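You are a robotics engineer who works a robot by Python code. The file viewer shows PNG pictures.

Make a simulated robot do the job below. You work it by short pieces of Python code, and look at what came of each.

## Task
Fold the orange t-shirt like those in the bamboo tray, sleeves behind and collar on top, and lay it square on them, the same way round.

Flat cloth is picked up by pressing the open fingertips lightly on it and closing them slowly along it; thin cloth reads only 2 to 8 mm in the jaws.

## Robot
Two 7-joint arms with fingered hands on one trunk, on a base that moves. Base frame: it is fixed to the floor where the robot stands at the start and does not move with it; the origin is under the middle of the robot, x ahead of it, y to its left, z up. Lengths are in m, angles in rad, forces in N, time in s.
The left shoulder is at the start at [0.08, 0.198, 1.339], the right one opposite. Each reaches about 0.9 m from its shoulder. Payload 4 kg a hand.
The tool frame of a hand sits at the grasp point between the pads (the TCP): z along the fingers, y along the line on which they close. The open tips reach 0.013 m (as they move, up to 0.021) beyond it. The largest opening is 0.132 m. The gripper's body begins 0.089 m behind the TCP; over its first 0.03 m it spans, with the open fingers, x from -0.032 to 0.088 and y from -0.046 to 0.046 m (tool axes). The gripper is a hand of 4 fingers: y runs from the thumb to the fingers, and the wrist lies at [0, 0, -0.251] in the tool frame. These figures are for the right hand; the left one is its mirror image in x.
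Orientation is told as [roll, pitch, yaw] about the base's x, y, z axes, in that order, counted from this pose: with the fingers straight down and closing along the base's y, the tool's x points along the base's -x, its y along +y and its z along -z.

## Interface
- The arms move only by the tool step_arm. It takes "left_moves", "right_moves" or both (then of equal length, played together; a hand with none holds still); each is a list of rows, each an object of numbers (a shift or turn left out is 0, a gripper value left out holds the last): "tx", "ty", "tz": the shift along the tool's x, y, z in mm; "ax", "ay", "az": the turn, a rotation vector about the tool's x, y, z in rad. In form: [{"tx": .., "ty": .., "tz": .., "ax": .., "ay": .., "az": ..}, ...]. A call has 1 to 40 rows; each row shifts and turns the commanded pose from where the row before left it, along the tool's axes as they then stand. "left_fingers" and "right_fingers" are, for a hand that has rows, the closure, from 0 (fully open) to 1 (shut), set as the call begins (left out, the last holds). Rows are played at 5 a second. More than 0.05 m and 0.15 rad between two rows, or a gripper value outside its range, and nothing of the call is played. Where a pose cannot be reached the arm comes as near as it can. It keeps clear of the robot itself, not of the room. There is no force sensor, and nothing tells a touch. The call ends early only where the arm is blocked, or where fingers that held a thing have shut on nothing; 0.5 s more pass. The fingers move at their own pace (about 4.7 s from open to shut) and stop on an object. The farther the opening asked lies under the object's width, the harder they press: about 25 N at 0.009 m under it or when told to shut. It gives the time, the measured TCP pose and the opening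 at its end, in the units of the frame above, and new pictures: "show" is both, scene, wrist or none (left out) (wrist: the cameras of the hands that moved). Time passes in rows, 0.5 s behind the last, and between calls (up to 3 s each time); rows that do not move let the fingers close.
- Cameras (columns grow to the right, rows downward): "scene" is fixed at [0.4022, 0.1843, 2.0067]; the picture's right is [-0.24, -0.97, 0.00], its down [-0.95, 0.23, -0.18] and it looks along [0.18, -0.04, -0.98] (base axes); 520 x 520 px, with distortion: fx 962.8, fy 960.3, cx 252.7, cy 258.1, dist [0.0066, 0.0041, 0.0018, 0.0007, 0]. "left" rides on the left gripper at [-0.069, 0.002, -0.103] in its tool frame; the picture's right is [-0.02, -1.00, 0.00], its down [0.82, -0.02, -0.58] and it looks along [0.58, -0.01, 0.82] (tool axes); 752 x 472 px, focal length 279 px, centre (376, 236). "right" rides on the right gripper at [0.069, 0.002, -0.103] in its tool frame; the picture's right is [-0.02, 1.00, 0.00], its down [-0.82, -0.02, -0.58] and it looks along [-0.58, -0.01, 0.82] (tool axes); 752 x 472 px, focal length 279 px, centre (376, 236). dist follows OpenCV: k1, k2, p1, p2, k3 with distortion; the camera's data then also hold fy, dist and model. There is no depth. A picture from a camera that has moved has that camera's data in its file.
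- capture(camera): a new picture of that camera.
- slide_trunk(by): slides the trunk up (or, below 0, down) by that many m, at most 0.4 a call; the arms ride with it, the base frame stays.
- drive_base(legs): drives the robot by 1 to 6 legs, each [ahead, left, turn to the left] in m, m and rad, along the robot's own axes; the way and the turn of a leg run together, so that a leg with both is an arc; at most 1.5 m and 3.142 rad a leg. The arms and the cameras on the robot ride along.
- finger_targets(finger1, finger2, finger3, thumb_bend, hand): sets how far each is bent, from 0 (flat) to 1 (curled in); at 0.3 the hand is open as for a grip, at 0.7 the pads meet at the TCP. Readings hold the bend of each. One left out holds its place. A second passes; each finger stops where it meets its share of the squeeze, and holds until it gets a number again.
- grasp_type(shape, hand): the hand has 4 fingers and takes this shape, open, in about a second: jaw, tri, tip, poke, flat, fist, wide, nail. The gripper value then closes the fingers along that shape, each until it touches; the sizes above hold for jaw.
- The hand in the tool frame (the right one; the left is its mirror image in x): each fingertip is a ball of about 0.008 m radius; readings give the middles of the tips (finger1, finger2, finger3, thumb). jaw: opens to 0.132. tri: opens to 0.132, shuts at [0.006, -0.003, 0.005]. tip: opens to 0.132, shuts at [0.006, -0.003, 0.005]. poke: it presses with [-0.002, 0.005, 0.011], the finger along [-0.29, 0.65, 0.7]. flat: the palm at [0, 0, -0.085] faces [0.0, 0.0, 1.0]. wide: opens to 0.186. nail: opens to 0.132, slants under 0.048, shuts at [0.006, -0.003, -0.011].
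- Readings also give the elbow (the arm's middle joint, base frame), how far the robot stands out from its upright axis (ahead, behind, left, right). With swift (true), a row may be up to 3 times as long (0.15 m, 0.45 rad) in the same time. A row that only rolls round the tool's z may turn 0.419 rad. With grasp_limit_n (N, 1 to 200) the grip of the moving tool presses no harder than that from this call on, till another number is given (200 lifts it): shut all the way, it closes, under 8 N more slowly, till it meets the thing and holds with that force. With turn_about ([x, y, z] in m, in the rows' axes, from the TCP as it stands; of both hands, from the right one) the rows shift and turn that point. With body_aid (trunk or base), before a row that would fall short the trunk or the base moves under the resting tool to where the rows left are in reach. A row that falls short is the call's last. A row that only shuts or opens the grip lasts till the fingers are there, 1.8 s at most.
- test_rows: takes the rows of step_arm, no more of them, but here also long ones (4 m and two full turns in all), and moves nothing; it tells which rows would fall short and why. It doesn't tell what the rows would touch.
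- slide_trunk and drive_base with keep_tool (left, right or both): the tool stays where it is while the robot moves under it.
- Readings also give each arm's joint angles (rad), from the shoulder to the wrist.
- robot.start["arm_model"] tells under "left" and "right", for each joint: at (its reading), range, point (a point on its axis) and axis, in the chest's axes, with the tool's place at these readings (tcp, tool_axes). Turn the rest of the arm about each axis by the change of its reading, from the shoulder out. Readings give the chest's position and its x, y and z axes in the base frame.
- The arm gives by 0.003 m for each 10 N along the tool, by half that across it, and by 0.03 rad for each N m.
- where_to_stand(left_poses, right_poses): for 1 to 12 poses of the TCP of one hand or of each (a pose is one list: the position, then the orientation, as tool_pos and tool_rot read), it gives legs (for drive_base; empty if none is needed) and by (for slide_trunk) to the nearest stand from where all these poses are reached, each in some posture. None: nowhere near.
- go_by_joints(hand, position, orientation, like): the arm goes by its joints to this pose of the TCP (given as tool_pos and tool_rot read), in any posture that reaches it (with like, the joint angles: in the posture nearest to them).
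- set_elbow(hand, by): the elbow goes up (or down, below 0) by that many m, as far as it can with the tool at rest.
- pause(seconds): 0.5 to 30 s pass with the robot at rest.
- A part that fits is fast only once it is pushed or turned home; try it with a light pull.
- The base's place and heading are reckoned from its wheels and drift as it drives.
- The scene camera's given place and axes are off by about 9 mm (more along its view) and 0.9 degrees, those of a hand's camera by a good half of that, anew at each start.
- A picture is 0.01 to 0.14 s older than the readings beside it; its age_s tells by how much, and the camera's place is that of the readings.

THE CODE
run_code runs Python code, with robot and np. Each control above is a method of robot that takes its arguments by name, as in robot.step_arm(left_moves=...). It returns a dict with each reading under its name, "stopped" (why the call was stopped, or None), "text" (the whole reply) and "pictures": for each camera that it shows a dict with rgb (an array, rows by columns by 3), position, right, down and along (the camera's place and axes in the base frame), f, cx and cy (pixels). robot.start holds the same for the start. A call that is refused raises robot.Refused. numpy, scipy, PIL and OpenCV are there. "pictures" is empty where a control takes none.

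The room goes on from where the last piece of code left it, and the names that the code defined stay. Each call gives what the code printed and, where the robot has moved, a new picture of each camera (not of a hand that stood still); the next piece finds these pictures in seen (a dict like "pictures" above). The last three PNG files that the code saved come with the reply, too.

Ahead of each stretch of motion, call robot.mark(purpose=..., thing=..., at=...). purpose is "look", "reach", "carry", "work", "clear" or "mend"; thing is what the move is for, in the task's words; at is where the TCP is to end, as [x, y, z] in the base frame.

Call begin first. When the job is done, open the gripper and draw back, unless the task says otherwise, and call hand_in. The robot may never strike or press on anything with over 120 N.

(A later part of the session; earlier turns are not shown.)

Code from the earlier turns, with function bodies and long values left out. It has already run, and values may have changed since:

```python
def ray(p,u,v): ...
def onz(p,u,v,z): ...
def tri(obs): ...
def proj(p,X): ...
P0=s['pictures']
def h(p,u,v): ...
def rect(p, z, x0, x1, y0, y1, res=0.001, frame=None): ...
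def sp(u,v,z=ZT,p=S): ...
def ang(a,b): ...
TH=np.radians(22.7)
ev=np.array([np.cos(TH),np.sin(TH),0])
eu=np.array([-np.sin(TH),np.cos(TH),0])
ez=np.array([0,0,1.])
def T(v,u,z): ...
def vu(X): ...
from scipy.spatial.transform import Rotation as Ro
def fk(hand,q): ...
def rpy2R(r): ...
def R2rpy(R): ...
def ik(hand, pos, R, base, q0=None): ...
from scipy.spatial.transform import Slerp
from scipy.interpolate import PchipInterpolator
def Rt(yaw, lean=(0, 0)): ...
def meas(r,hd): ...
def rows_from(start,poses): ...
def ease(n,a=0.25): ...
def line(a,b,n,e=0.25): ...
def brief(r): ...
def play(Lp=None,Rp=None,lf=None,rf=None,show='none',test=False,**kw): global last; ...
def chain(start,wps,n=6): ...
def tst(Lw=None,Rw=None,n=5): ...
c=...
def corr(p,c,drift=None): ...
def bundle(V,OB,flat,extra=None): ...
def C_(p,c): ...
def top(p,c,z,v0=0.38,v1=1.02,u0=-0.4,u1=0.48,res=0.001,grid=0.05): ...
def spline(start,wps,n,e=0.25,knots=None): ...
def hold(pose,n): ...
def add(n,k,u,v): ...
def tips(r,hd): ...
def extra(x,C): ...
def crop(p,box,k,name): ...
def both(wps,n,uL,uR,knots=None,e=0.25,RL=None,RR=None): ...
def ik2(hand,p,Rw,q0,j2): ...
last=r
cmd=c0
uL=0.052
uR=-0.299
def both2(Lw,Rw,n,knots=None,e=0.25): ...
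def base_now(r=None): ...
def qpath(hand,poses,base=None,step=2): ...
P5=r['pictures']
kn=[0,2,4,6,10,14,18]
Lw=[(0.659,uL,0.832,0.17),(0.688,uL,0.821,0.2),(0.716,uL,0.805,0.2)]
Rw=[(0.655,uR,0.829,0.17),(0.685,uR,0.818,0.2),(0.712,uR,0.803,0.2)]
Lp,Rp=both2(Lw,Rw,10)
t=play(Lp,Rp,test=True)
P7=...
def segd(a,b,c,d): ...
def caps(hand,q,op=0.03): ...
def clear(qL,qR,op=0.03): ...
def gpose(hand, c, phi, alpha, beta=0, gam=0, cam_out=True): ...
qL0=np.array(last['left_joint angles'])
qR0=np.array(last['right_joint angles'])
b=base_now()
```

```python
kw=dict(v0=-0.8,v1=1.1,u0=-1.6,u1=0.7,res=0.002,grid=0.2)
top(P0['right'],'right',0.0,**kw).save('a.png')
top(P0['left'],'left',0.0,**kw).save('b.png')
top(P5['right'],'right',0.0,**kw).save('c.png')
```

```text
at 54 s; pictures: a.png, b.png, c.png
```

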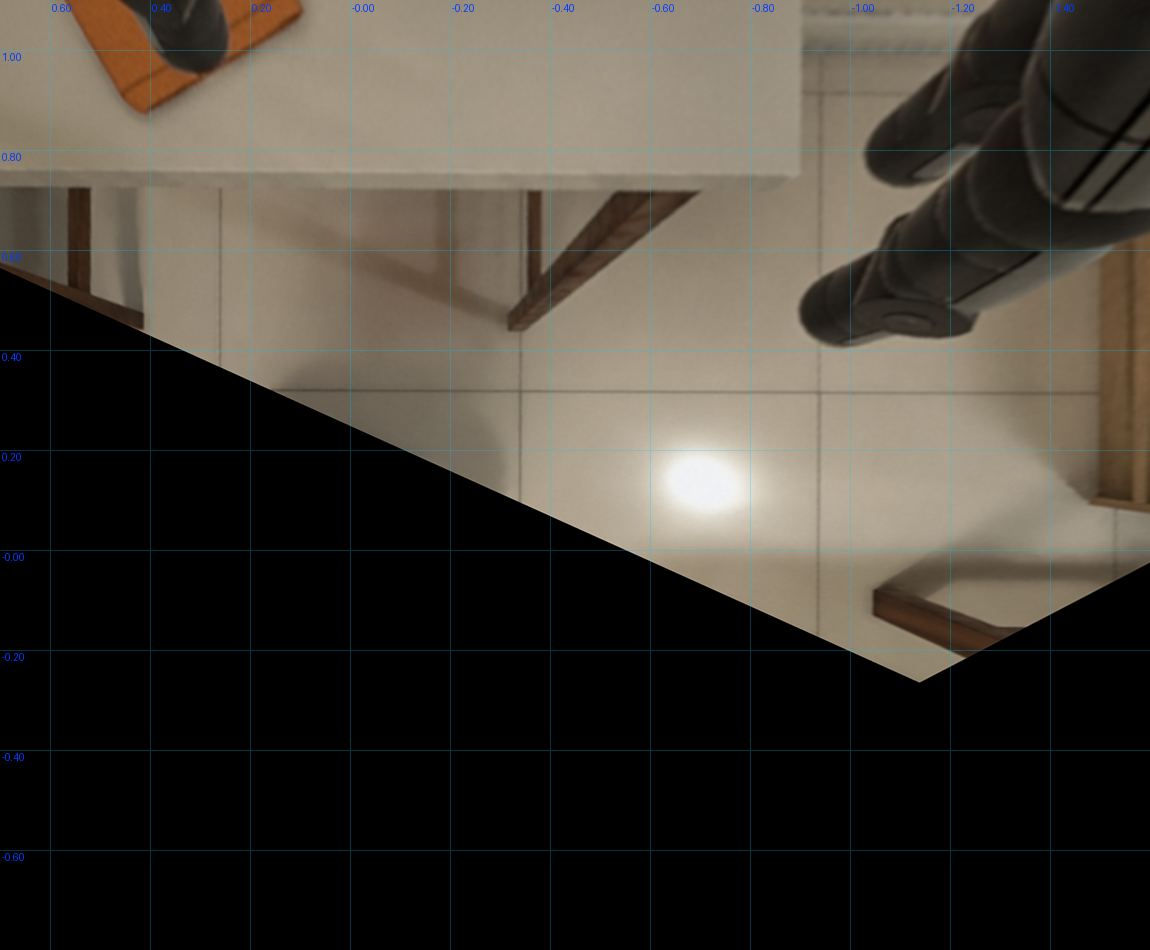

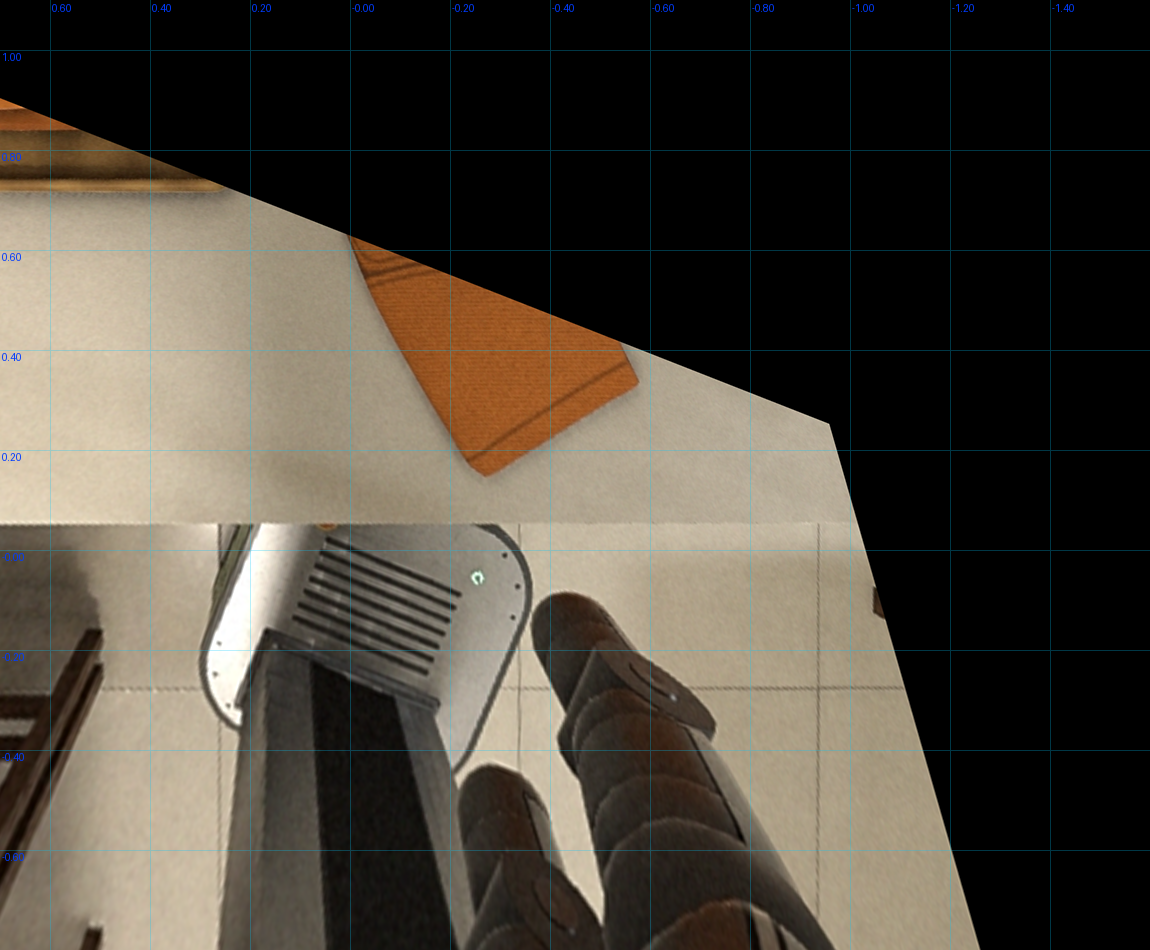

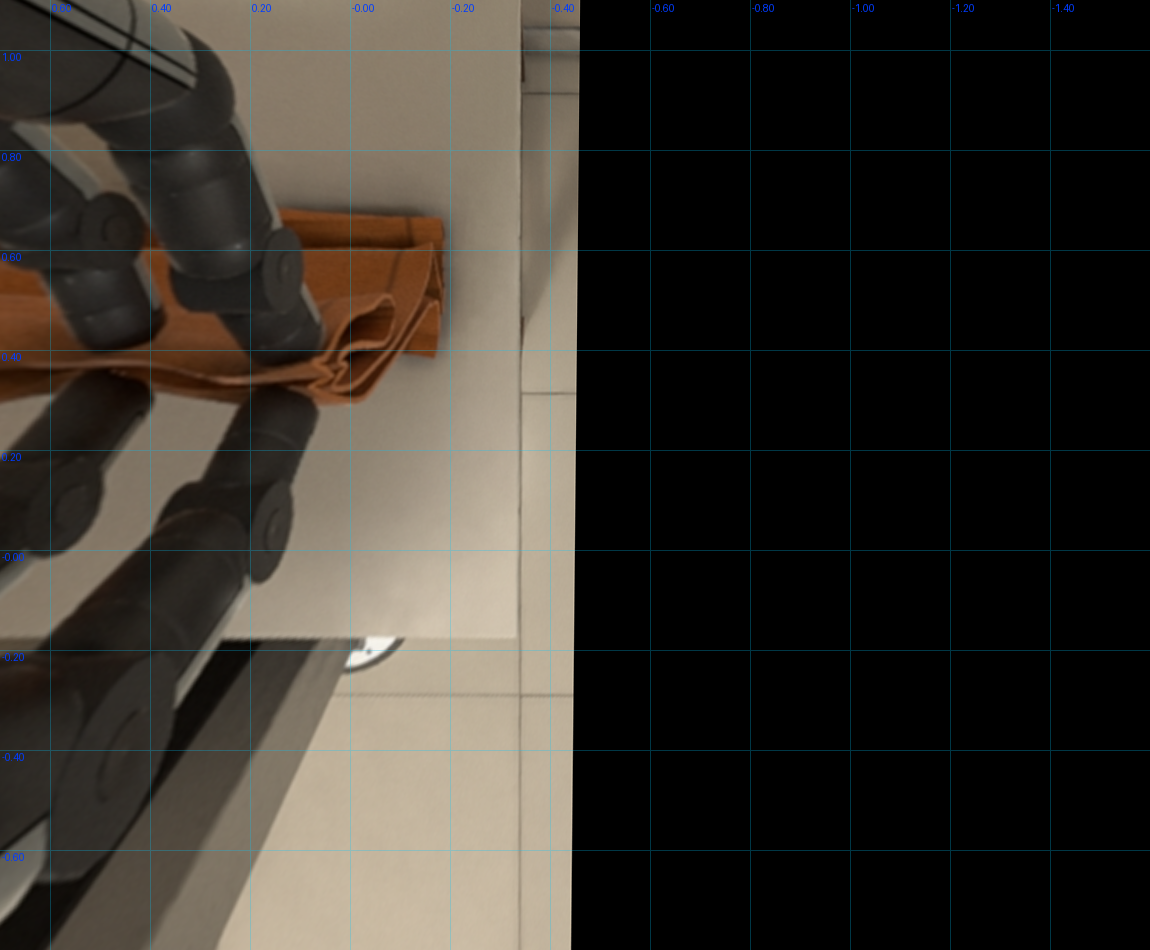

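```python
def base_gap(v,u,hd_):
    # least gap of the base outline (rounded box) to table legs, stretcher, cabinet
    obs=[(a,b) for a in(0.44,0.475) for b in(-0.35,-0.315)]+[(a,b) for a in np.arange(0.48,0.95,0.03) for b in(-0.345,-0.32)]+[(a,0.41) for a in np.arange(-0.3,0.95,0.05)]+[(-0.04,-1.0)]
    O=np.array(obs)-[v,u];c,s_=np.cos(hd_),np.sin(hd_);x=O[:,0]*c+O[:,1]*s_;y=-O[:,0]*s_+O[:,1]*c
    dx=np.maximum(np.maximum(x-0.15,-x-0.18),0);dy=np.maximum(abs(y)-0.165,0)
    return (np.hypot(dx,dy)-0.1).min()
def gp2(hand,v,u,z,phi,alpha,beta=0):
    out=1 if hand=='right' else -1
    R=Rt(out*np.pi,(out*alpha,0));R=Ro.from_rotvec(np.cross(ez,eu)*beta).as_matrix()@R
    return T(v,u,z),Ro.from_euler('z',phi).as_matrix()@R
for (v,u,hdg) in[(0.17,-0.46,40),(0.21,-0.535,50),(0.245,-0.575,58),(0.29,-0.61,66)]:
  for cz in(1.335,1.26):
    B=(v,u,TH+np.radians(hdg),cz);print((v,u,hdg),cz,'gap',base_gap(v,u,np.radians(hdg)).round(3))
    ql=np.array([-0.3,0.2,0.7,0.6,0.6,-1.9,-1.5]);qr=np.array([0.1,0.2,0.7,0.6,2.5,1.9,-1.5])
    for z in(0.80,1.05):
        pl=gp2('left',0.58,-0.118,z,0,0.07);pr=gp2('right',0.718,-0.118,z,0,0.07)
        ql,el=ik('left',*pl,B,ql);qr,er=ik('right',*pr,B,qr)
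        print('   ',z,ql.round(2),round(el,3),qr.round(2),round(er,3),clear(ql,qr,0.06)[0])
# base outline seen in the scene picture
pS=C_(P7['scene'],'scene');bn=base_now()
print([ (vu(onz(pS,*uv,0.245))[:2]-np.array(bn[:2])).round(3) for uv in[(335,409),(365,411),(395,428),(425,470),(455,512)]])
```

```text
(0.17, -0.46, 40) 1.335 gap 0.028
    0.8 [-0.4   0.13  0.75  0.67  0.58 -1.8  -1.31] 0.0 [-0.17  1.11 -0.21  0.33  2.75  1.52 -1.17] 0.001 (np.float64(0.024), 'wrist', 'fore')
    1.05 [-0.4   0.12  1.53  0.32  0.96 -2.44 -0.92] 0.0 [-0.17  0.77  0.96  0.03  2.37  2.28 -1.52] 0.0 (np.float64(0.021), 'wrist', 'fore')
(0.17, -0.46, 40) 1.26 gap 0.028
    0.8 [-0.4   0.06  0.98  0.69  0.71 -2.04 -1.18] 0.0 [-0.17  0.73  0.41  0.4   2.57  1.93 -1.33] 0.0 (np.float64(0.019), 'wrist', 'fore')
    1.05 [-0.4   0.29  1.65  0.11  1.1  -2.61 -0.79] 0.0 [-0.17  0.9   0.96  0.04  2.19  2.53 -1.69] 0.0 (np.float64(0.024), 'wrist', 'fore')
(0.21, -0.535, 50) 1.335 gap 0.04
    0.8 [-0.4   0.29  0.67  0.54  0.56 -1.73 -1.51] 0.0 [-0.11  1.11 -0.21  0.33  2.76  1.51 -1.05] 0.001 (np.float64(0.035), 'wrist', 'fore')
    1.05 [-0.4   0.28  1.41  0.23  0.92 -2.36 -1.15] 0.0 [-0.11  0.76  0.97  0.03  2.38  2.27 -1.4 ] 0.0 (np.float64(0.032), 'wrist', 'fore')
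(0.21, -0.535, 50) 1.26 gap 0.04
    0.8 [-0.4   0.22  0.86  0.62  0.7  -2.   -1.37] 0.0 [-0.11  0.72  0.41  0.41  2.58  1.92 -1.21] 0.0 (np.float64(0.031), 'wrist', 'fore')
    1.05 [-0.4   0.45  1.49  0.07  1.05 -2.54 -1.01] 0.0 [-0.11  0.89  0.95  0.07  2.19  2.54 -1.58] 0.0 (np.float64(0.035), 'wrist', 'fore')
(0.245, -0.575, 58) 1.335 gap 0.044
    0.8 [-0.44  0.42  0.53  0.53  0.56 -1.71 -1.63] 0.0 [-0.04  0.81  0.16  0.38  2.71  1.65 -1.03] 0.0 (np.float64(0.039), 'wrist', 'fore')
    1.05 [-0.44  0.39  1.29  0.23  0.91 -2.34 -1.26] 0.0 [-0.04  0.68  1.07  0.03  2.36  2.3  -1.34] 0.0 (np.float64(0.039), 'wrist', 'fore')
(0.245, -0.575, 58) 1.26 gap 0.044
    0.8 [-0.44  0.33  0.76  0.58  0.68 -1.97 -1.5 ] 0.0 [-0.04  0.62  0.51  0.46  2.55  1.98 -1.16] 0.0 (np.float64(0.038), 'wrist', 'fore')
    1.05 [-0.44  0.56  1.37  0.07  1.03 -2.5  -1.14] 0.0 [-0.04  0.8   1.05  0.08  2.15  2.59 -1.55] 0.0 (np.float64(0.041), 'wrist', 'fore')
(0.29, -0.61, 66) 1.335 gap 0.049
    0.8 [-0.47  0.52  0.49  0.43  0.54 -1.65 -1.76] 0.0 [ 0.02  0.62  0.35  0.45  2.67  1.74 -0.98] 0.0 (np.float64(0.043), 'wrist', 'wrist')
    1.05 [-0.47  0.48  1.24  0.13  0.87 -2.27 -1.42] 0.0 [ 0.02  0.56  1.19  0.09  2.32  2.36 -1.3 ] 0.0 (np.float64(0.043), 'wrist', 'wrist')
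(0.29, -0.61, 66) 1.26 gap 0.049
    0.8 [-0.47  0.42  0.68  0.56  0.68 -1.95 -1.61] 0.0 [ 0.02  0.49  0.64  0.48  2.53  2.02 -1.1 ] 0.0 (np.float64(0.043), 'wrist', 'wrist')
    1.05 [-0.47  0.63  1.27  0.07  1.02 -2.48 -1.27] 0.0 [ 0.02  0.7   1.19  0.07  2.12  2.63 -1.5 ] 0.0 (np.float64(0.043), 'wrist', 'wrist')
[array([ 0.206, -0.157]), array([ 0.171, -0.198]), array([ 0.114, -0.222]), array([ 0.025, -0.218]), array([-0.063, -0.215])]
at 54 s; pictures: none, as the robot has not moved
```

```python
Bst=(0.262,-0.572,np.radians(60));print('gap',base_gap(*Bst))
def rel_to(pose,frm,to):
    # carry a pose from base 'frm' to base 'to' (v,u,absolute heading)
    Rz=Ro.from_euler('z',to[2]-frm[2]).as_matrix()
    return T(to[0],to[1],0)+Rz@(pose[0]-T(frm[0],frm[1],0)),Rz@pose[1]
bn=base_now();Babs=(Bst[0],Bst[1],TH+Bst[2])
preL=rel_to(gp2('left',0.565,-0.135,0.93,0,0.07),Babs,bn);preR=rel_to(gp2('right',0.72,-0.135,0.93,0,0.07),Babs,bn)
print(vu(preL[0]),vu(preR[0]))
La,Ra=both2([(0.750,uL,0.806,0.02)],[(0.746,uR,0.804,0.02)],9,e=0)
def via(a,b,mids,n,ro=0.15):
    # position through mids; rotation starts after the fraction ro
    Q=np.array([vu(a[0])]+mids+[vu(b[0])]);d=np.linalg.norm(np.diff(Q,axis=0),axis=1)**0.6;k=np.r_[0,np.cumsum(d)]/d.sum()
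    f=PchipInterpolator(k,Q);sl=Slerp([0,1],Ro.from_matrix([a[1],b[1]]))
    return [(T(*f(min(t,1))),sl(np.clip((t-ro)/(1-ro),0,1)).as_matrix()) for t in ease(n,0.15)]
Lb=via(La[-1],preL,[(0.752,uL,0.85)],26);Rb=via(Ra[-1],preR,[(0.748,uR,0.85)],26)
Lp,Rp=La+Lb,Ra+Rb
print(max(np.linalg.norm([r_['ax'],r_['ay'],r_['az']]) for r_ in rows_from(cmd['left'],Lp)))
qpath('left',Lp,step=8);qpath('right',Rp,step=8)
t=play(Lp,Rp,test=True)
```

```text
gap 0.03125763964014533
[ 0.7227 -0.0232  0.93  ] [ 0.7984 -0.1584  0.93  ]
0.13343593110311913
left 0 [0.72  0.052 0.805] [-0.32  0.36  0.63  0.5   0.74 -2.03  1.01] 0.0
left 8 [0.75  0.052 0.806] [-0.33  0.3   0.63  0.61  0.61 -1.89  0.95] 0.0
left 16 [0.752 0.052 0.841] [-0.33  0.26  0.69  0.7   0.68 -2.03  0.61] 0.0
left 24 [0.746 0.036 0.883] [-0.36  0.23  0.68  0.9   0.79 -2.22 -0.32] 0.0
left 32 [ 0.725 -0.016  0.926] [-0.46  0.29  0.6   1.08  0.98 -2.44 -1.1 ] 0.0
left 34 [ 0.723 -0.023  0.93 ] [-0.47  0.29  0.59  1.08  1.   -2.46 -1.18] 0.0
right 0 [ 0.716 -0.299  0.803] [ 0.24  0.3   0.6   0.63  2.37  2.11 -0.98] 0.0
right 8 [ 0.746 -0.299  0.804] [ 0.25  0.26  0.58  0.74  2.5   1.95 -0.9 ] 0.0
right 16 [ 0.748 -0.299  0.846] [ 0.25  0.22  0.71  0.75  2.42  2.11 -1.06] 0.0
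right 24 [ 0.762 -0.264  0.89 ] [ 0.19  0.23  0.81  0.71  2.37  2.25 -1.29] 0.0
right 32 [ 0.794 -0.17   0.927] [ 0.01  0.36  0.82  0.61  2.36  2.3  -1.34] 0.0
right 34 [ 0.798 -0.158  0.93 ] [-0.01  0.38  0.81  0.59  2.36  2.3  -1.34] 0.0
every row is in reach
left fingertips at the last pose, as now bent (base frame): [[0.655, 0.26, 0.923], [0.685, 0.239, 0.925], [0.695, 0.253, 0.925], [0.664, 0.273, 0.923]]
right fingertips at the last pose, as now bent (base frame): [[0.804, 0.142, 0.924], [0.778, 0.167, 0.926], [0.789, 0.18, 0.926], [0.815, 0.156, 0.924]]
at 57 s; pictures: scene
```

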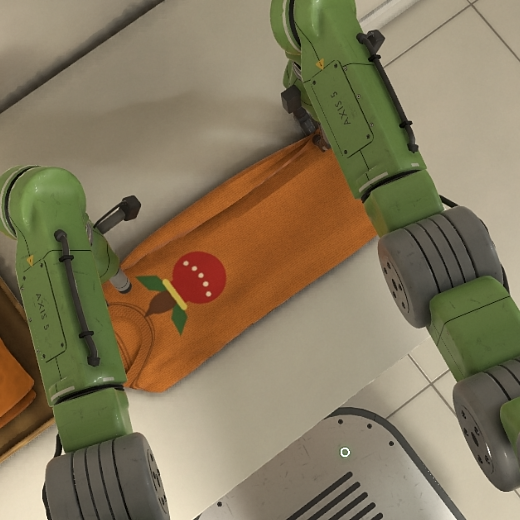

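```python
robot.mark(purpose='clear',thing='orange t-shirt, far fold',at=list(preL[0]))
r=play(Lp,Rp,lf=0.47,rf=0.47,show='both');P8=r['pictures']
top(P8['scene'],'scene',0.788,res=0.0008).save('c.png')
```

```text
t 64.9 stopped None chest z 1.3336
left vu [ 0.7227 -0.0235  0.9296] err mm [ 0.  -0.3 -0.4] rot err [ 0.003  0.    -0.   ] w 0.0701 bend [0.49, 0.48, 0.49, 0.48] 
   tips [[-0.0183, 0.0429, 0.0046], [0.0181, 0.0435, 0.0045], [0.0175, -0.0425, 0.0049], [-0.0188, -0.0422, 0.0048]] q [-0.48, 0.253, 0.709, 0.983, 0.951, -2.407, -1.216]
right vu [ 0.7991 -0.1584  0.9304] err mm [ 0.6 -0.   0.4] rot err [-0.005 -0.001 -0.004] w 0.0706 bend [0.49, 0.49, 0.49, 0.48] 
   tips [[0.018, 0.0438, 0.0051], [-0.0182, 0.0424, 0.0045], [-0.0172, -0.0427, 0.005], [0.0181, -0.0429, 0.0056]] q [-0.003, 0.375, 0.82, 0.602, 2.351, 2.313, -1.346]
at 65 s; pictures: scene, right, left, c.png
```

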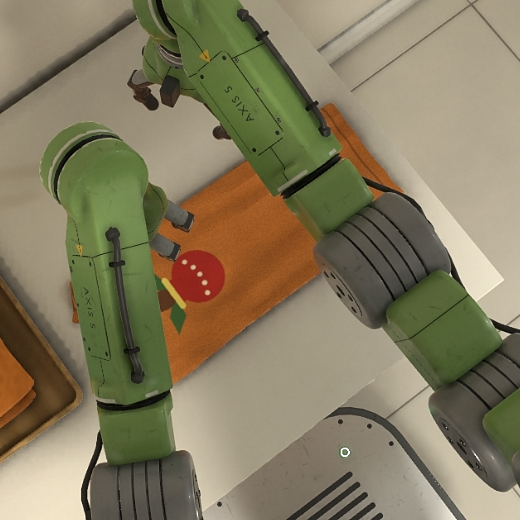

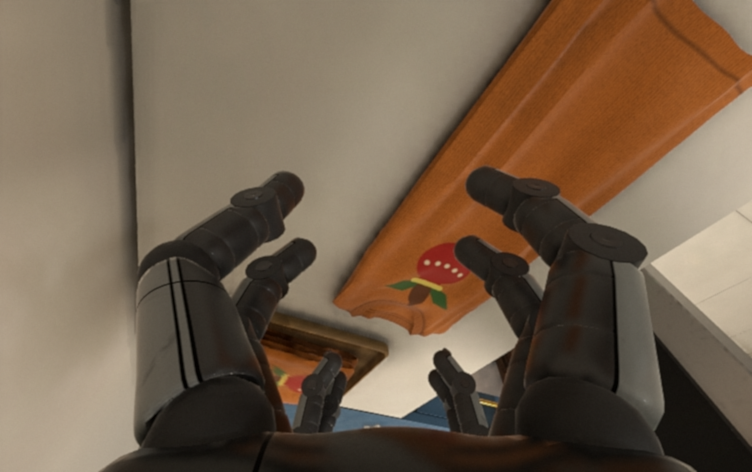

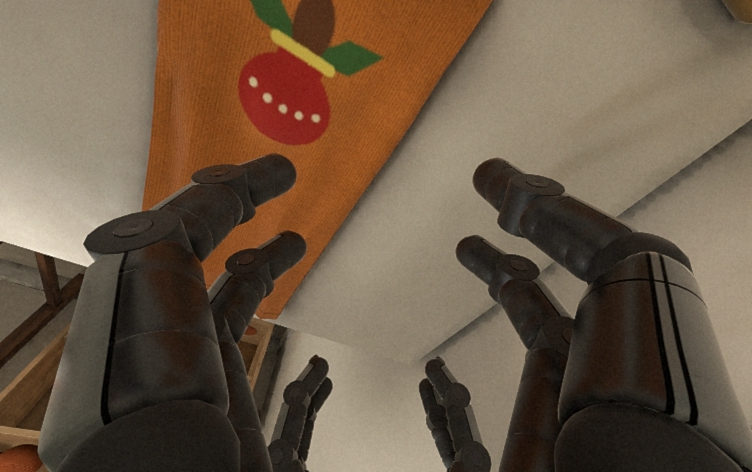

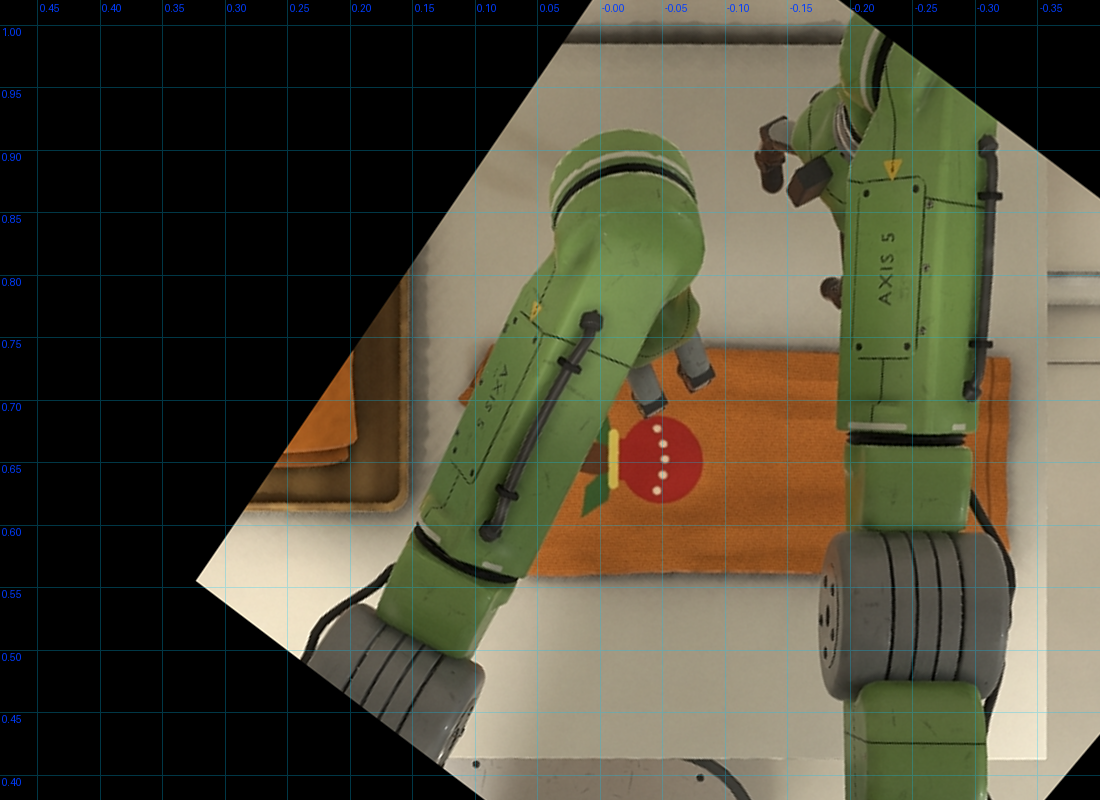

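```python
def leg_between(a,b):
    th=b[2]-a[2];d=np.array(b[:2])-np.array(a[:2]);ang_=-(a[2]+th/2)
    x=np.array([[np.cos(ang_),-np.sin(ang_)],[np.sin(ang_),np.cos(ang_)]])@d/np.sinc(th/2/np.pi)
    return [float(x[0]),float(x[1]),float(th)]
def sweep(a,leg,n=25):
    out=[]
    for t_ in np.linspace(0,1,n):
        th=leg[2]*t_;an=a[2]+th/2;d=np.array([[np.cos(an),-np.sin(an)],[np.sin(an),np.cos(an)]])@np.array(leg[:2])*t_*np.sinc(th/2/np.pi)
        out.append((a[0]+d[0],a[1]+d[1],a[2]+th))
    return out
def robot_vu(r=None):
    x,y,hd_=(r or last)['robot x, y, heading'];c=vu([x,y,0]);return (c[0],c[1],hd_-TH)
A=robot_vu();print(A)
res=[]
for v in np.arange(0.04,0.2,0.01):
  for u in np.arange(-0.4,0.0,0.02):
    for hg in np.radians(np.arange(-5,45,5)):
        Wp=(v,u,hg);l1=leg_between(A,Wp);l2=leg_between(Wp,Bst)
        g=min(base_gap(*p) for p in sweep(A,l1,10)+sweep(Wp,l2,12)[:-2])
        if g>=0.04: res.append((np.hypot(*l1[:2])+np.hypot(*l2[:2])+0.2*(abs(l1[2])+abs(l2[2])),g,Wp,l1,l2))
res.sort(key=lambda x:x[0])
for x in res[:5]:print(np.round(x[0],3),np.round(x[1],3),np.round(x[2],3),np.round(x[3],3),np.round(x[4],3))
Wp,l1,l2=res[0][2:]
print([round(base_gap(*p),3) for p in sweep(A,l1,10)+sweep(Wp,l2,12)])
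```

```text
(np.float64(0.1902980931553933), np.float64(0.03150310685347159), np.float64(-0.013189740202712796))
0.887 0.041 [ 0.1 -0.3  0. ] [-0.088 -0.332  0.013] [ 0.004 -0.331  1.047]
0.889 0.041 [ 0.1   -0.34   0.087] [-0.104 -0.368  0.1  ] [ 0.012 -0.294  0.96 ]
0.889 0.042 [ 0.1  -0.32  0.  ] [-0.088 -0.352  0.013] [ 0.015 -0.313  1.047]
0.891 0.042 [ 0.1  -0.34  0.  ] [-0.088 -0.372  0.013] [ 0.025 -0.295  1.047]
0.891 0.04 [ 0.1   -0.36   0.087] [-0.105 -0.388  0.1  ] [ 0.024 -0.276  0.96 ]
[np.float64(0.106), np.float64(0.082), np.float64(0.062), np.float64(0.049), np.float64(0.045), np.float64(0.051), np.float64(0.061), np.float64(0.071), np.float64(0.08), np.float64(0.09), np.float64(0.09), np.float64(0.085), np.float64(0.079), np.float64(0.074), np.float64(0.068), np.float64(0.063), np.float64(0.057), np.float64(0.051), np.float64(0.046), np.float64(0.041), np.float64(0.036), np.float64(0.031)]
at 65 s; pictures: none, as the robot has not moved
```

```python
Wp=(0.095,-0.31,np.radians(4))
l1=leg_between(A,Wp)
robot.mark(purpose='reach',thing='orange t-shirt, middle fold line',at=list(T(0.58,-0.118,0.80)))
r=robot.drive_base(legs=[l1]);last=r
print(r['stopped'],r['clock'],robot_vu(),[vu(meas(r,hd)[0]) for hd in cmd])
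P9=r['pictures'];top(P9['scene'],'scene',0.788,res=0.0008).save('c.png')
```

```text
None 67.8 (np.float64(0.09683562797029745), np.float64(-0.31008958569355105), np.float64(0.07181025979728722)) [array([ 0.6325, -0.3191,  0.93  ]), array([ 0.7197, -0.4476,  0.9303])]
at 68 s; pictures: scene, right, left, c.png
```

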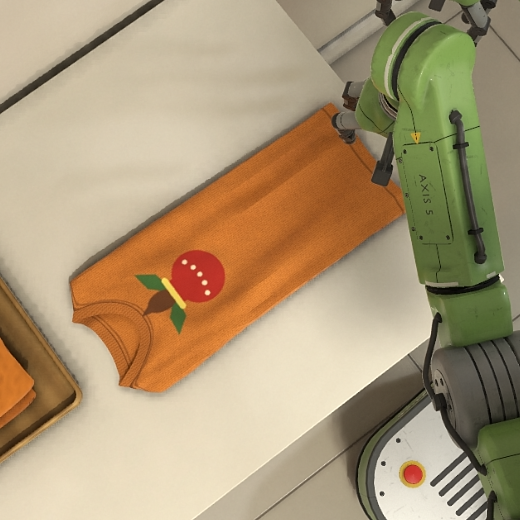

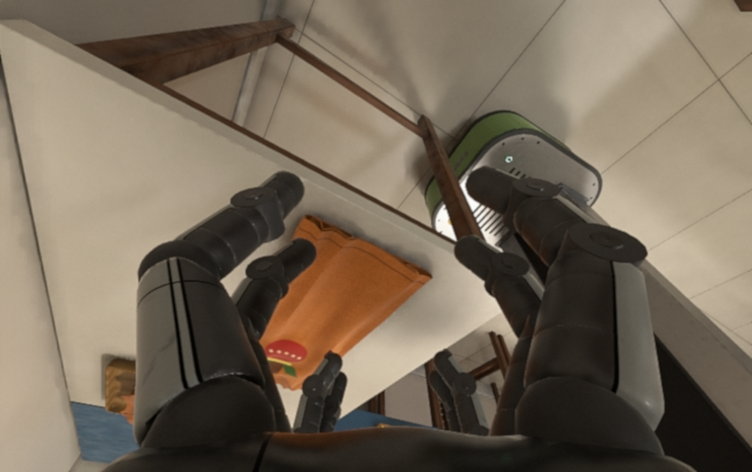

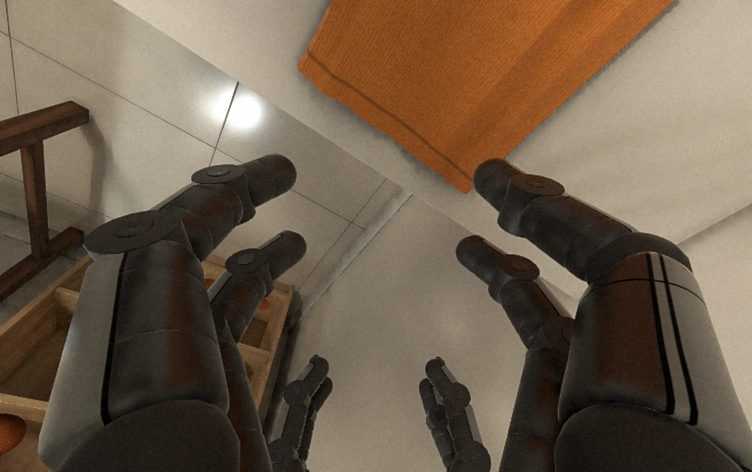

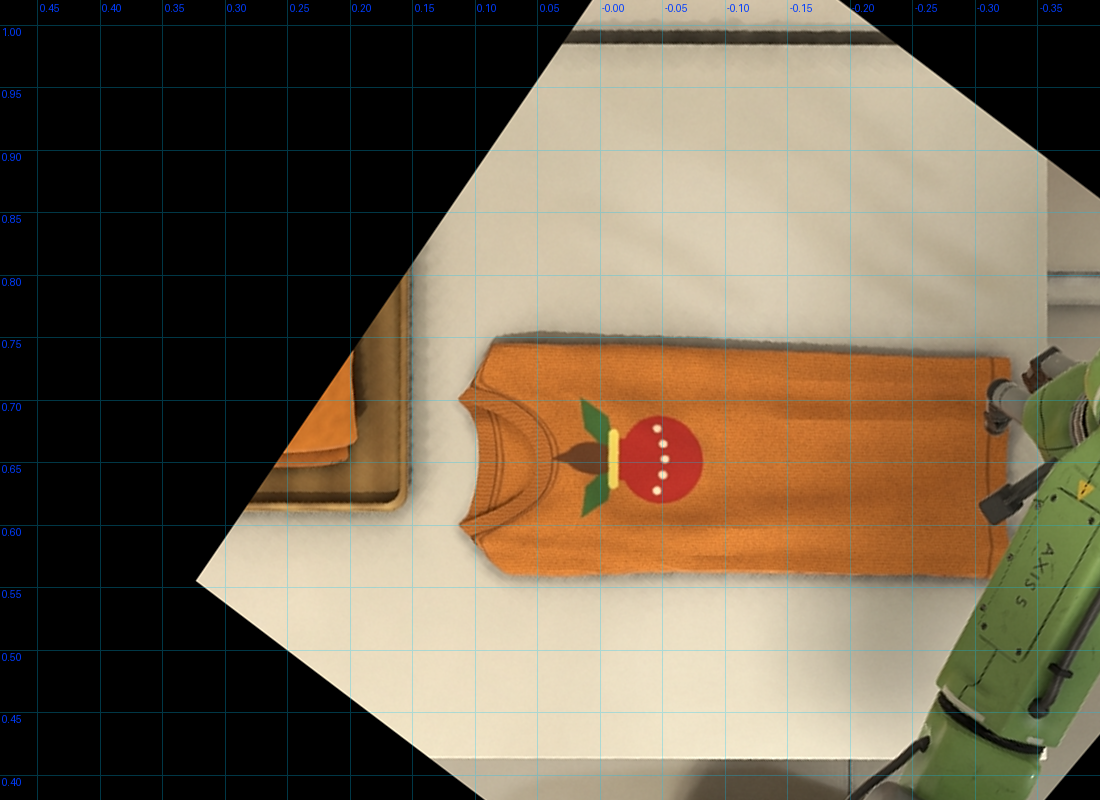

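```python
pS=C_(P9['scene'],'scene');pR=C_(P9['right'],'right');pL=C_(P9['left'],'left')
A=robot_vu();c,s_=np.cos(A[2]),np.sin(A[2])
def relb(X): d=vu(X)[:2]-np.array(A[:2]);return np.array([d[0]*c+d[1]*s_,-d[0]*s_+d[1]*c]).round(3)
for z in(0.05,0.15,0.25): print(z,[relb(onz(pS,*uv,z)) for uv in[(424,386),(390,415),(363,447),(356,480),(361,518)]])
print('R skirt',[relb(onz(pR,*uv,0.04)) for uv in[(452,150),(470,125),(500,111),(520,115),(560,142)]])
print('leg',vu(onz(pR,425,117,0)),vu(onz(pR,278,20,0)))
print('hem corners L',vu(onz(pL,298,66,0.786)),vu(onz(pL,467,192,0.786)),'S',vu(onz(pS,330,104,0.786)), 'R',vu(onz(pR,431,277,0.786)))
print('table edge L',vu(onz(pL,145,0,0.78)),vu(onz(pL,400,187,0.78)))
print('other table',vu(onz(pL,88,108,0)),vu(onz(pL,83,233,0)))
l2=leg_between(A,Bst);print(l2,[round(base_gap(*p),3) for p in sweep(A,l2,12)])
```

```text
Traceback (most recent call last):
  File "code44", line 2, in <module>
    pS=C_(P9['scene'],'scene');pR=C_(P9['right'],'right');pL=C_(P9['left'],'left')
                                     ~~^^^^^^^^^
KeyError: 'right'
at 68 s; pictures: none, as the robot has not moved
```

```python
P9={k:dict(v) for k,v in seen.items()}
pS=C_(P9['scene'],'scene');pR=C_(P9['right'],'right');pL=C_(P9['left'],'left')
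A=robot_vu();c,s_=np.cos(A[2]),np.sin(A[2])
def relb(X): d=vu(X)[:2]-np.array(A[:2]);return np.array([d[0]*c+d[1]*s_,-d[0]*s_+d[1]*c]).round(3)
for z in(0.05,0.15,0.25): print(z,[relb(onz(pS,*uv,z)) for uv in[(424,386),(390,415),(363,447),(356,480),(361,518)]])
print('R skirt',[relb(onz(pR,*uv,0.04)) for uv in[(452,150),(470,125),(500,111),(520,115),(560,142)]])
print('leg',vu(onz(pR,425,117,0)),vu(onz(pR,278,20,0)))
print('hem corners L',vu(onz(pL,298,66,0.786)),vu(onz(pL,467,192,0.786)),'S',vu(onz(pS,330,104,0.786)), 'R',vu(onz(pR,431,277,0.786)))
print('table edge L',vu(onz(pL,145,0,0.78)),vu(onz(pL,400,187,0.78)))
print('other table',vu(onz(pL,88,108,0)),vu(onz(pL,83,233,0)))
l2=leg_between(A,Bst);print(l2,[round(base_gap(*p),3) for p in sweep(A,l2,12)])
```

```text
0.05 [array([ 0.225, -0.022]), array([0.227, 0.069]), array([0.216, 0.152]), array([0.178, 0.205]), array([0.118, 0.247])]
0.15 [array([ 0.232, -0.005]), array([0.235, 0.08 ]), array([0.224, 0.159]), array([0.188, 0.21 ]), array([0.131, 0.25 ])]
0.25 [array([0.24 , 0.011]), array([0.242, 0.092]), array([0.232, 0.167]), array([0.198, 0.215]), array([0.144, 0.252])]
R skirt [array([ 0.212, -0.016]), array([ 0.212, -0.117]), array([ 0.153, -0.2  ]), array([ 0.083, -0.222]), array([-0.115, -0.221])]
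leg [ 0.4537 -0.3436  0.    ] [ 0.9876 -0.3318  0.    ]
hem corners L [ 0.5627 -0.3241  0.786 ] [ 0.7413 -0.3264  0.786 ] S [ 0.7324 -0.3256  0.786 ] R [ 0.5605 -0.3186  0.786 ]
table edge L [ 0.462  -0.3496  0.78  ] [ 0.6876 -0.3618  0.78  ]
other table [-0.0788 -1.0537  0.    ] [-0.075  -1.7256  0.    ]
[0.0010061851534613022, -0.3222611743199977, 0.9753872913993105] [np.float64(0.089), np.float64(0.084), np.float64(0.078), np.float64(0.072), np.float64(0.066), np.float64(0.06), np.float64(0.055), np.float64(0.05), np.float64(0.045), np.float64(0.04), np.float64(0.035), np.float64(0.031)]
at 68 s; pictures: none, as the robot has not moved
```

```python
r=robot.drive_base(legs=[l2]);last=r
print(r['stopped'],r['clock'],robot_vu(),[vu(meas(r,hd)[0]) for hd in cmd])
cmd={hd:meas(last,hd) for hd in('left','right')}
```

```text
None 70.8 (np.float64(0.26207285750679904), np.float64(-0.5750824874382987), np.float64(1.0478102597972871)) [array([ 0.5683, -0.1318,  0.9299]), array([ 0.7236, -0.131 ,  0.9306])]
at 71 s; pictures: scene, right, left
```

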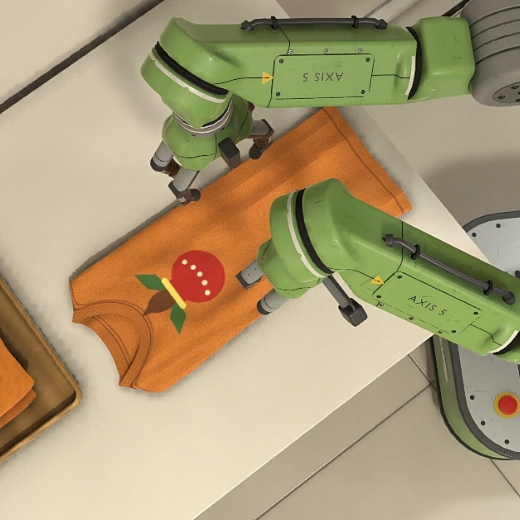

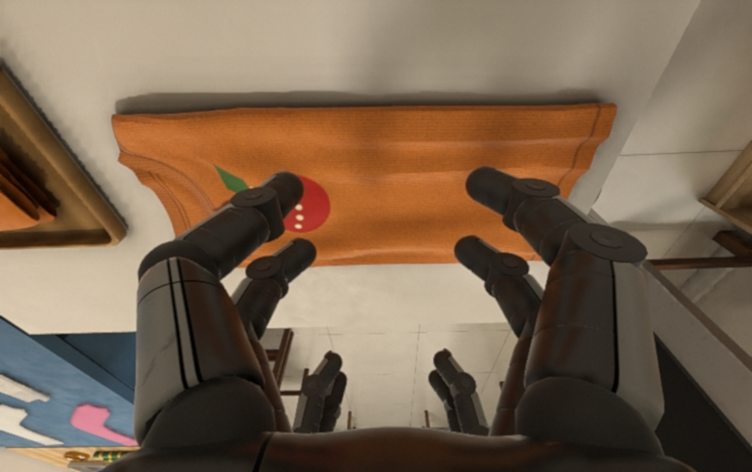

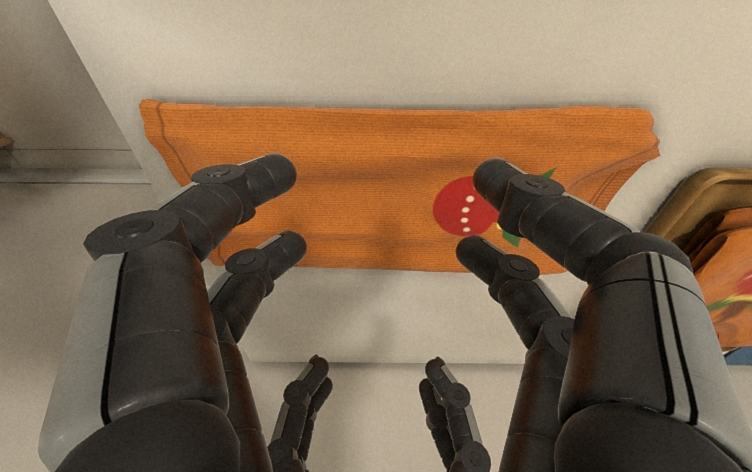

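```python
P10={k:dict(v) for k,v in seen.items()}
top(P10['right'],'right',0.788,0.5,0.82,-0.38,0.18,0.0005).save('a.png')
top(P10['left'],'left',0.788,0.5,0.82,-0.38,0.18,0.0005).save('b.png')
```

```text
at 71 s; pictures: a.png, b.png
```

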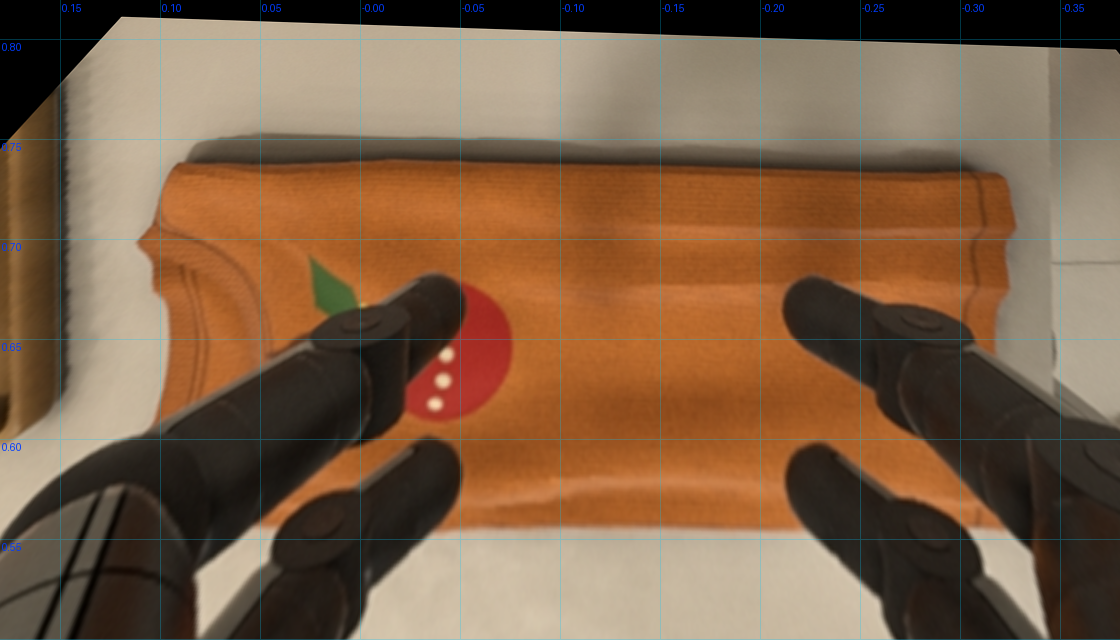

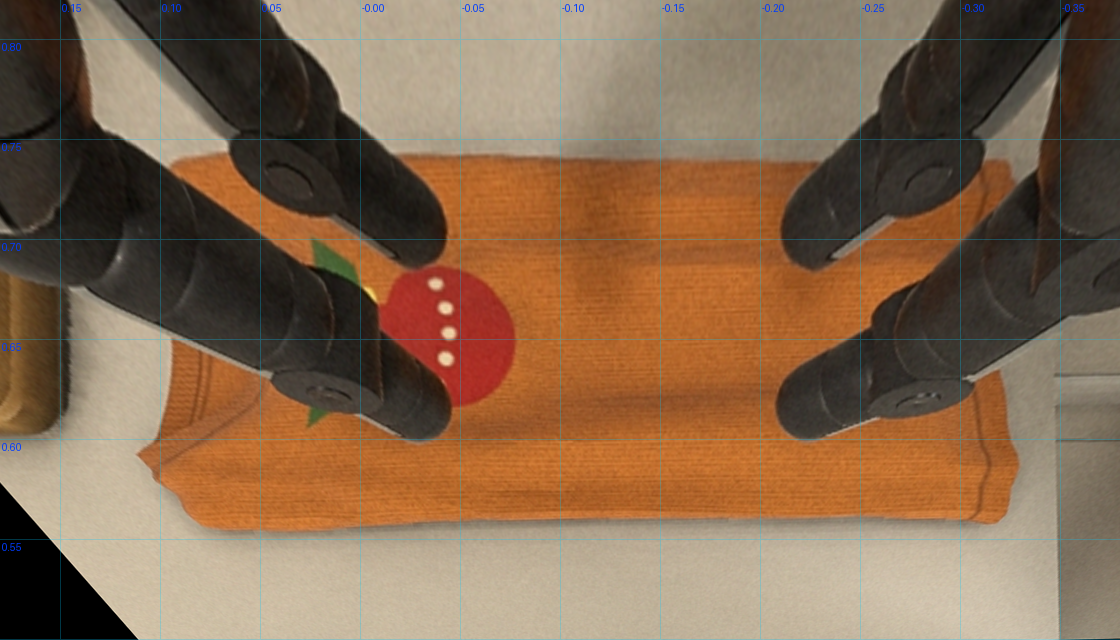

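```python
uM=-0.115;vL=0.585;vR=0.713;al=0.07
Lp=spline(cmd['left'],[gp2('left',vL-0.002,uM-0.002,0.84,0,al),gp2('left',vL,uM,0.815,0,al),gp2('left',vL,uM,0.7975,0,al)],11)
Rp=spline(cmd['right'],[gp2('right',vR+0.001,uM-0.002,0.84,0,al),gp2('right',vR,uM,0.815,0,al),gp2('right',vR,uM,0.7975,0,al)],11)
qpath('left',Lp,step=10);qpath('right',Rp,step=10)
t=play(Lp,Rp,test=True)
if 'every row' in t['text']:
    robot.mark(purpose='reach',thing='orange t-shirt, middle fold line',at=list(T(vL,uM,0.80)))
    r=play(Lp,Rp,show='both')
```

```text
left 0 [ 0.569 -0.131  0.925] [-0.48  0.26  0.69  0.98  0.94 -2.38 -1.23] 0.0
left 10 [ 0.585 -0.115  0.798] [-0.47  0.42  0.41  0.71  0.6  -1.79 -1.6 ] 0.0
right 0 [ 0.723 -0.13   0.926] [-0.01  0.39  0.8   0.59  2.37  2.28 -1.33] 0.0
right 10 [ 0.713 -0.115  0.798] [-0.04  0.57  0.39  0.46  2.66  1.76 -1.04] 0.0
every row is in reach
left fingertips at the last pose, as now bent (base frame): [[0.585, 0.073, 0.792], [0.619, 0.087, 0.794], [0.585, 0.166, 0.794], [0.551, 0.152, 0.791]]
right fingertips at the last pose, as now bent (base frame): [[0.736, 0.136, 0.791], [0.703, 0.122, 0.794], [0.67, 0.201, 0.794], [0.703, 0.215, 0.791]]
t 73.5 stopped None chest z 1.3337
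left vu [ 0.5856 -0.1157  0.7981] err mm [ 0.6 -0.7  0.6] rot err [ 0.     0.004 -0.001] w 0.0701 bend [0.49, 0.49, 0.49, 0.48] 
   tips [[-0.0183, 0.0429, 0.0046], [0.0181, 0.0435, 0.0045], [0.0175, -0.0425, 0.0049], [-0.0188, -0.0422, 0.0048]] q [-0.471, 0.457, 0.297, 0.819, 0.613, -1.831, -1.576]
right vu [ 0.7135 -0.1157  0.7981] err mm [ 0.5 -0.7  0.6] rot err [-0.001  0.003  0.003] w 0.0701 bend [0.49, 0.49, 0.49, 0.48] 
   tips [[0.018, 0.0438, 0.0051], [-0.0182, 0.0424, 0.0045], [-0.0172, -0.0427, 0.005], [0.0181, -0.0429, 0.0056]] q [-0.031, 0.576, 0.342, 0.543, 2.641, 1.805, -1.061]
at 73 s; pictures: scene, right, left
```

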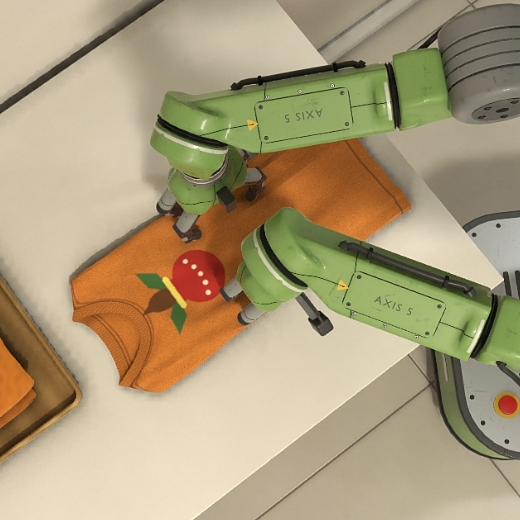

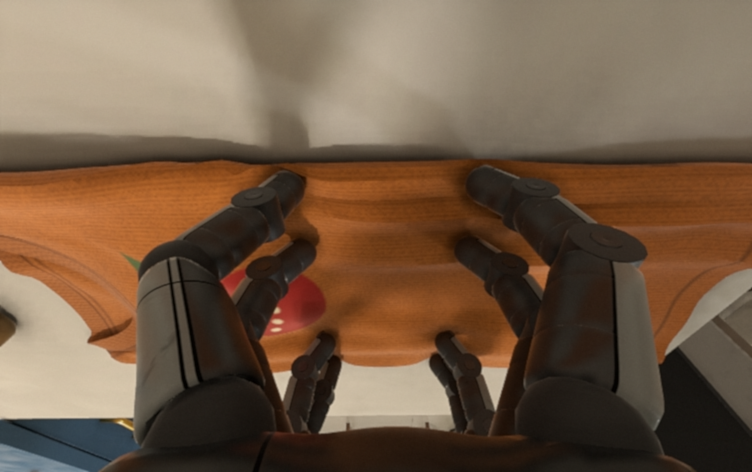

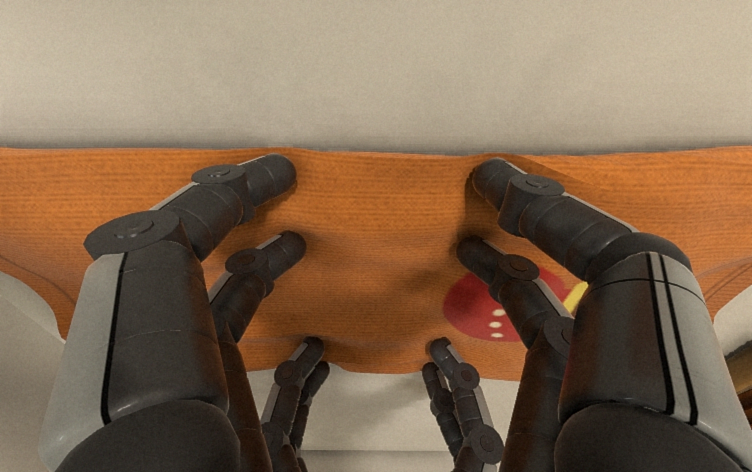

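```python
robot.mark(purpose='work',thing='orange t-shirt, middle fold',at=list(T(vL,uM,0.797)))
Lp=hold(gp2('left',vL,uM,0.7952,0,al),14);Rp=hold(gp2('right',vR,uM,0.7952,0,al),14)
r=play(Lp,Rp,lf=1,rf=1,show='both');P11=r['pictures']
crop(P11['right'],(260,100,520,400),3.5,'a.png');crop(P11['left'],(250,100,510,400),3.5,'b.png')
```

```text
t 76.8 stopped None chest z 1.3336
left vu [ 0.5863 -0.1153  0.7983] err mm [ 1.3 -0.3  3.1] rot err [ 0.004  0.004 -0.001] w 0.0006 bend [0.68, 0.68, 0.69, 0.7] 
   tips [[-0.0187, 0.0113, 0.005], [0.018, 0.0115, 0.0058], [0.0179, -0.01, 0.0061], [-0.018, -0.0079, 0.0057]] q [-0.471, 0.464, 0.291, 0.813, 0.607, -1.824, -1.58]
right vu [ 0.7143 -0.1146  0.7983] err mm [1.3 0.4 3.1] rot err [0.002 0.001 0.003] w 0.0001 bend [0.67, 0.68, 0.69, 0.7] 
   tips [[0.0181, 0.0122, 0.0065], [-0.0177, 0.0117, 0.0057], [-0.0177, -0.0086, 0.0063], [0.0187, -0.0074, 0.0049]] q [-0.031, 0.586, 0.332, 0.538, 2.644, 1.794, -1.058]
at 77 s; pictures: scene, right, left, a.png, b.png
```

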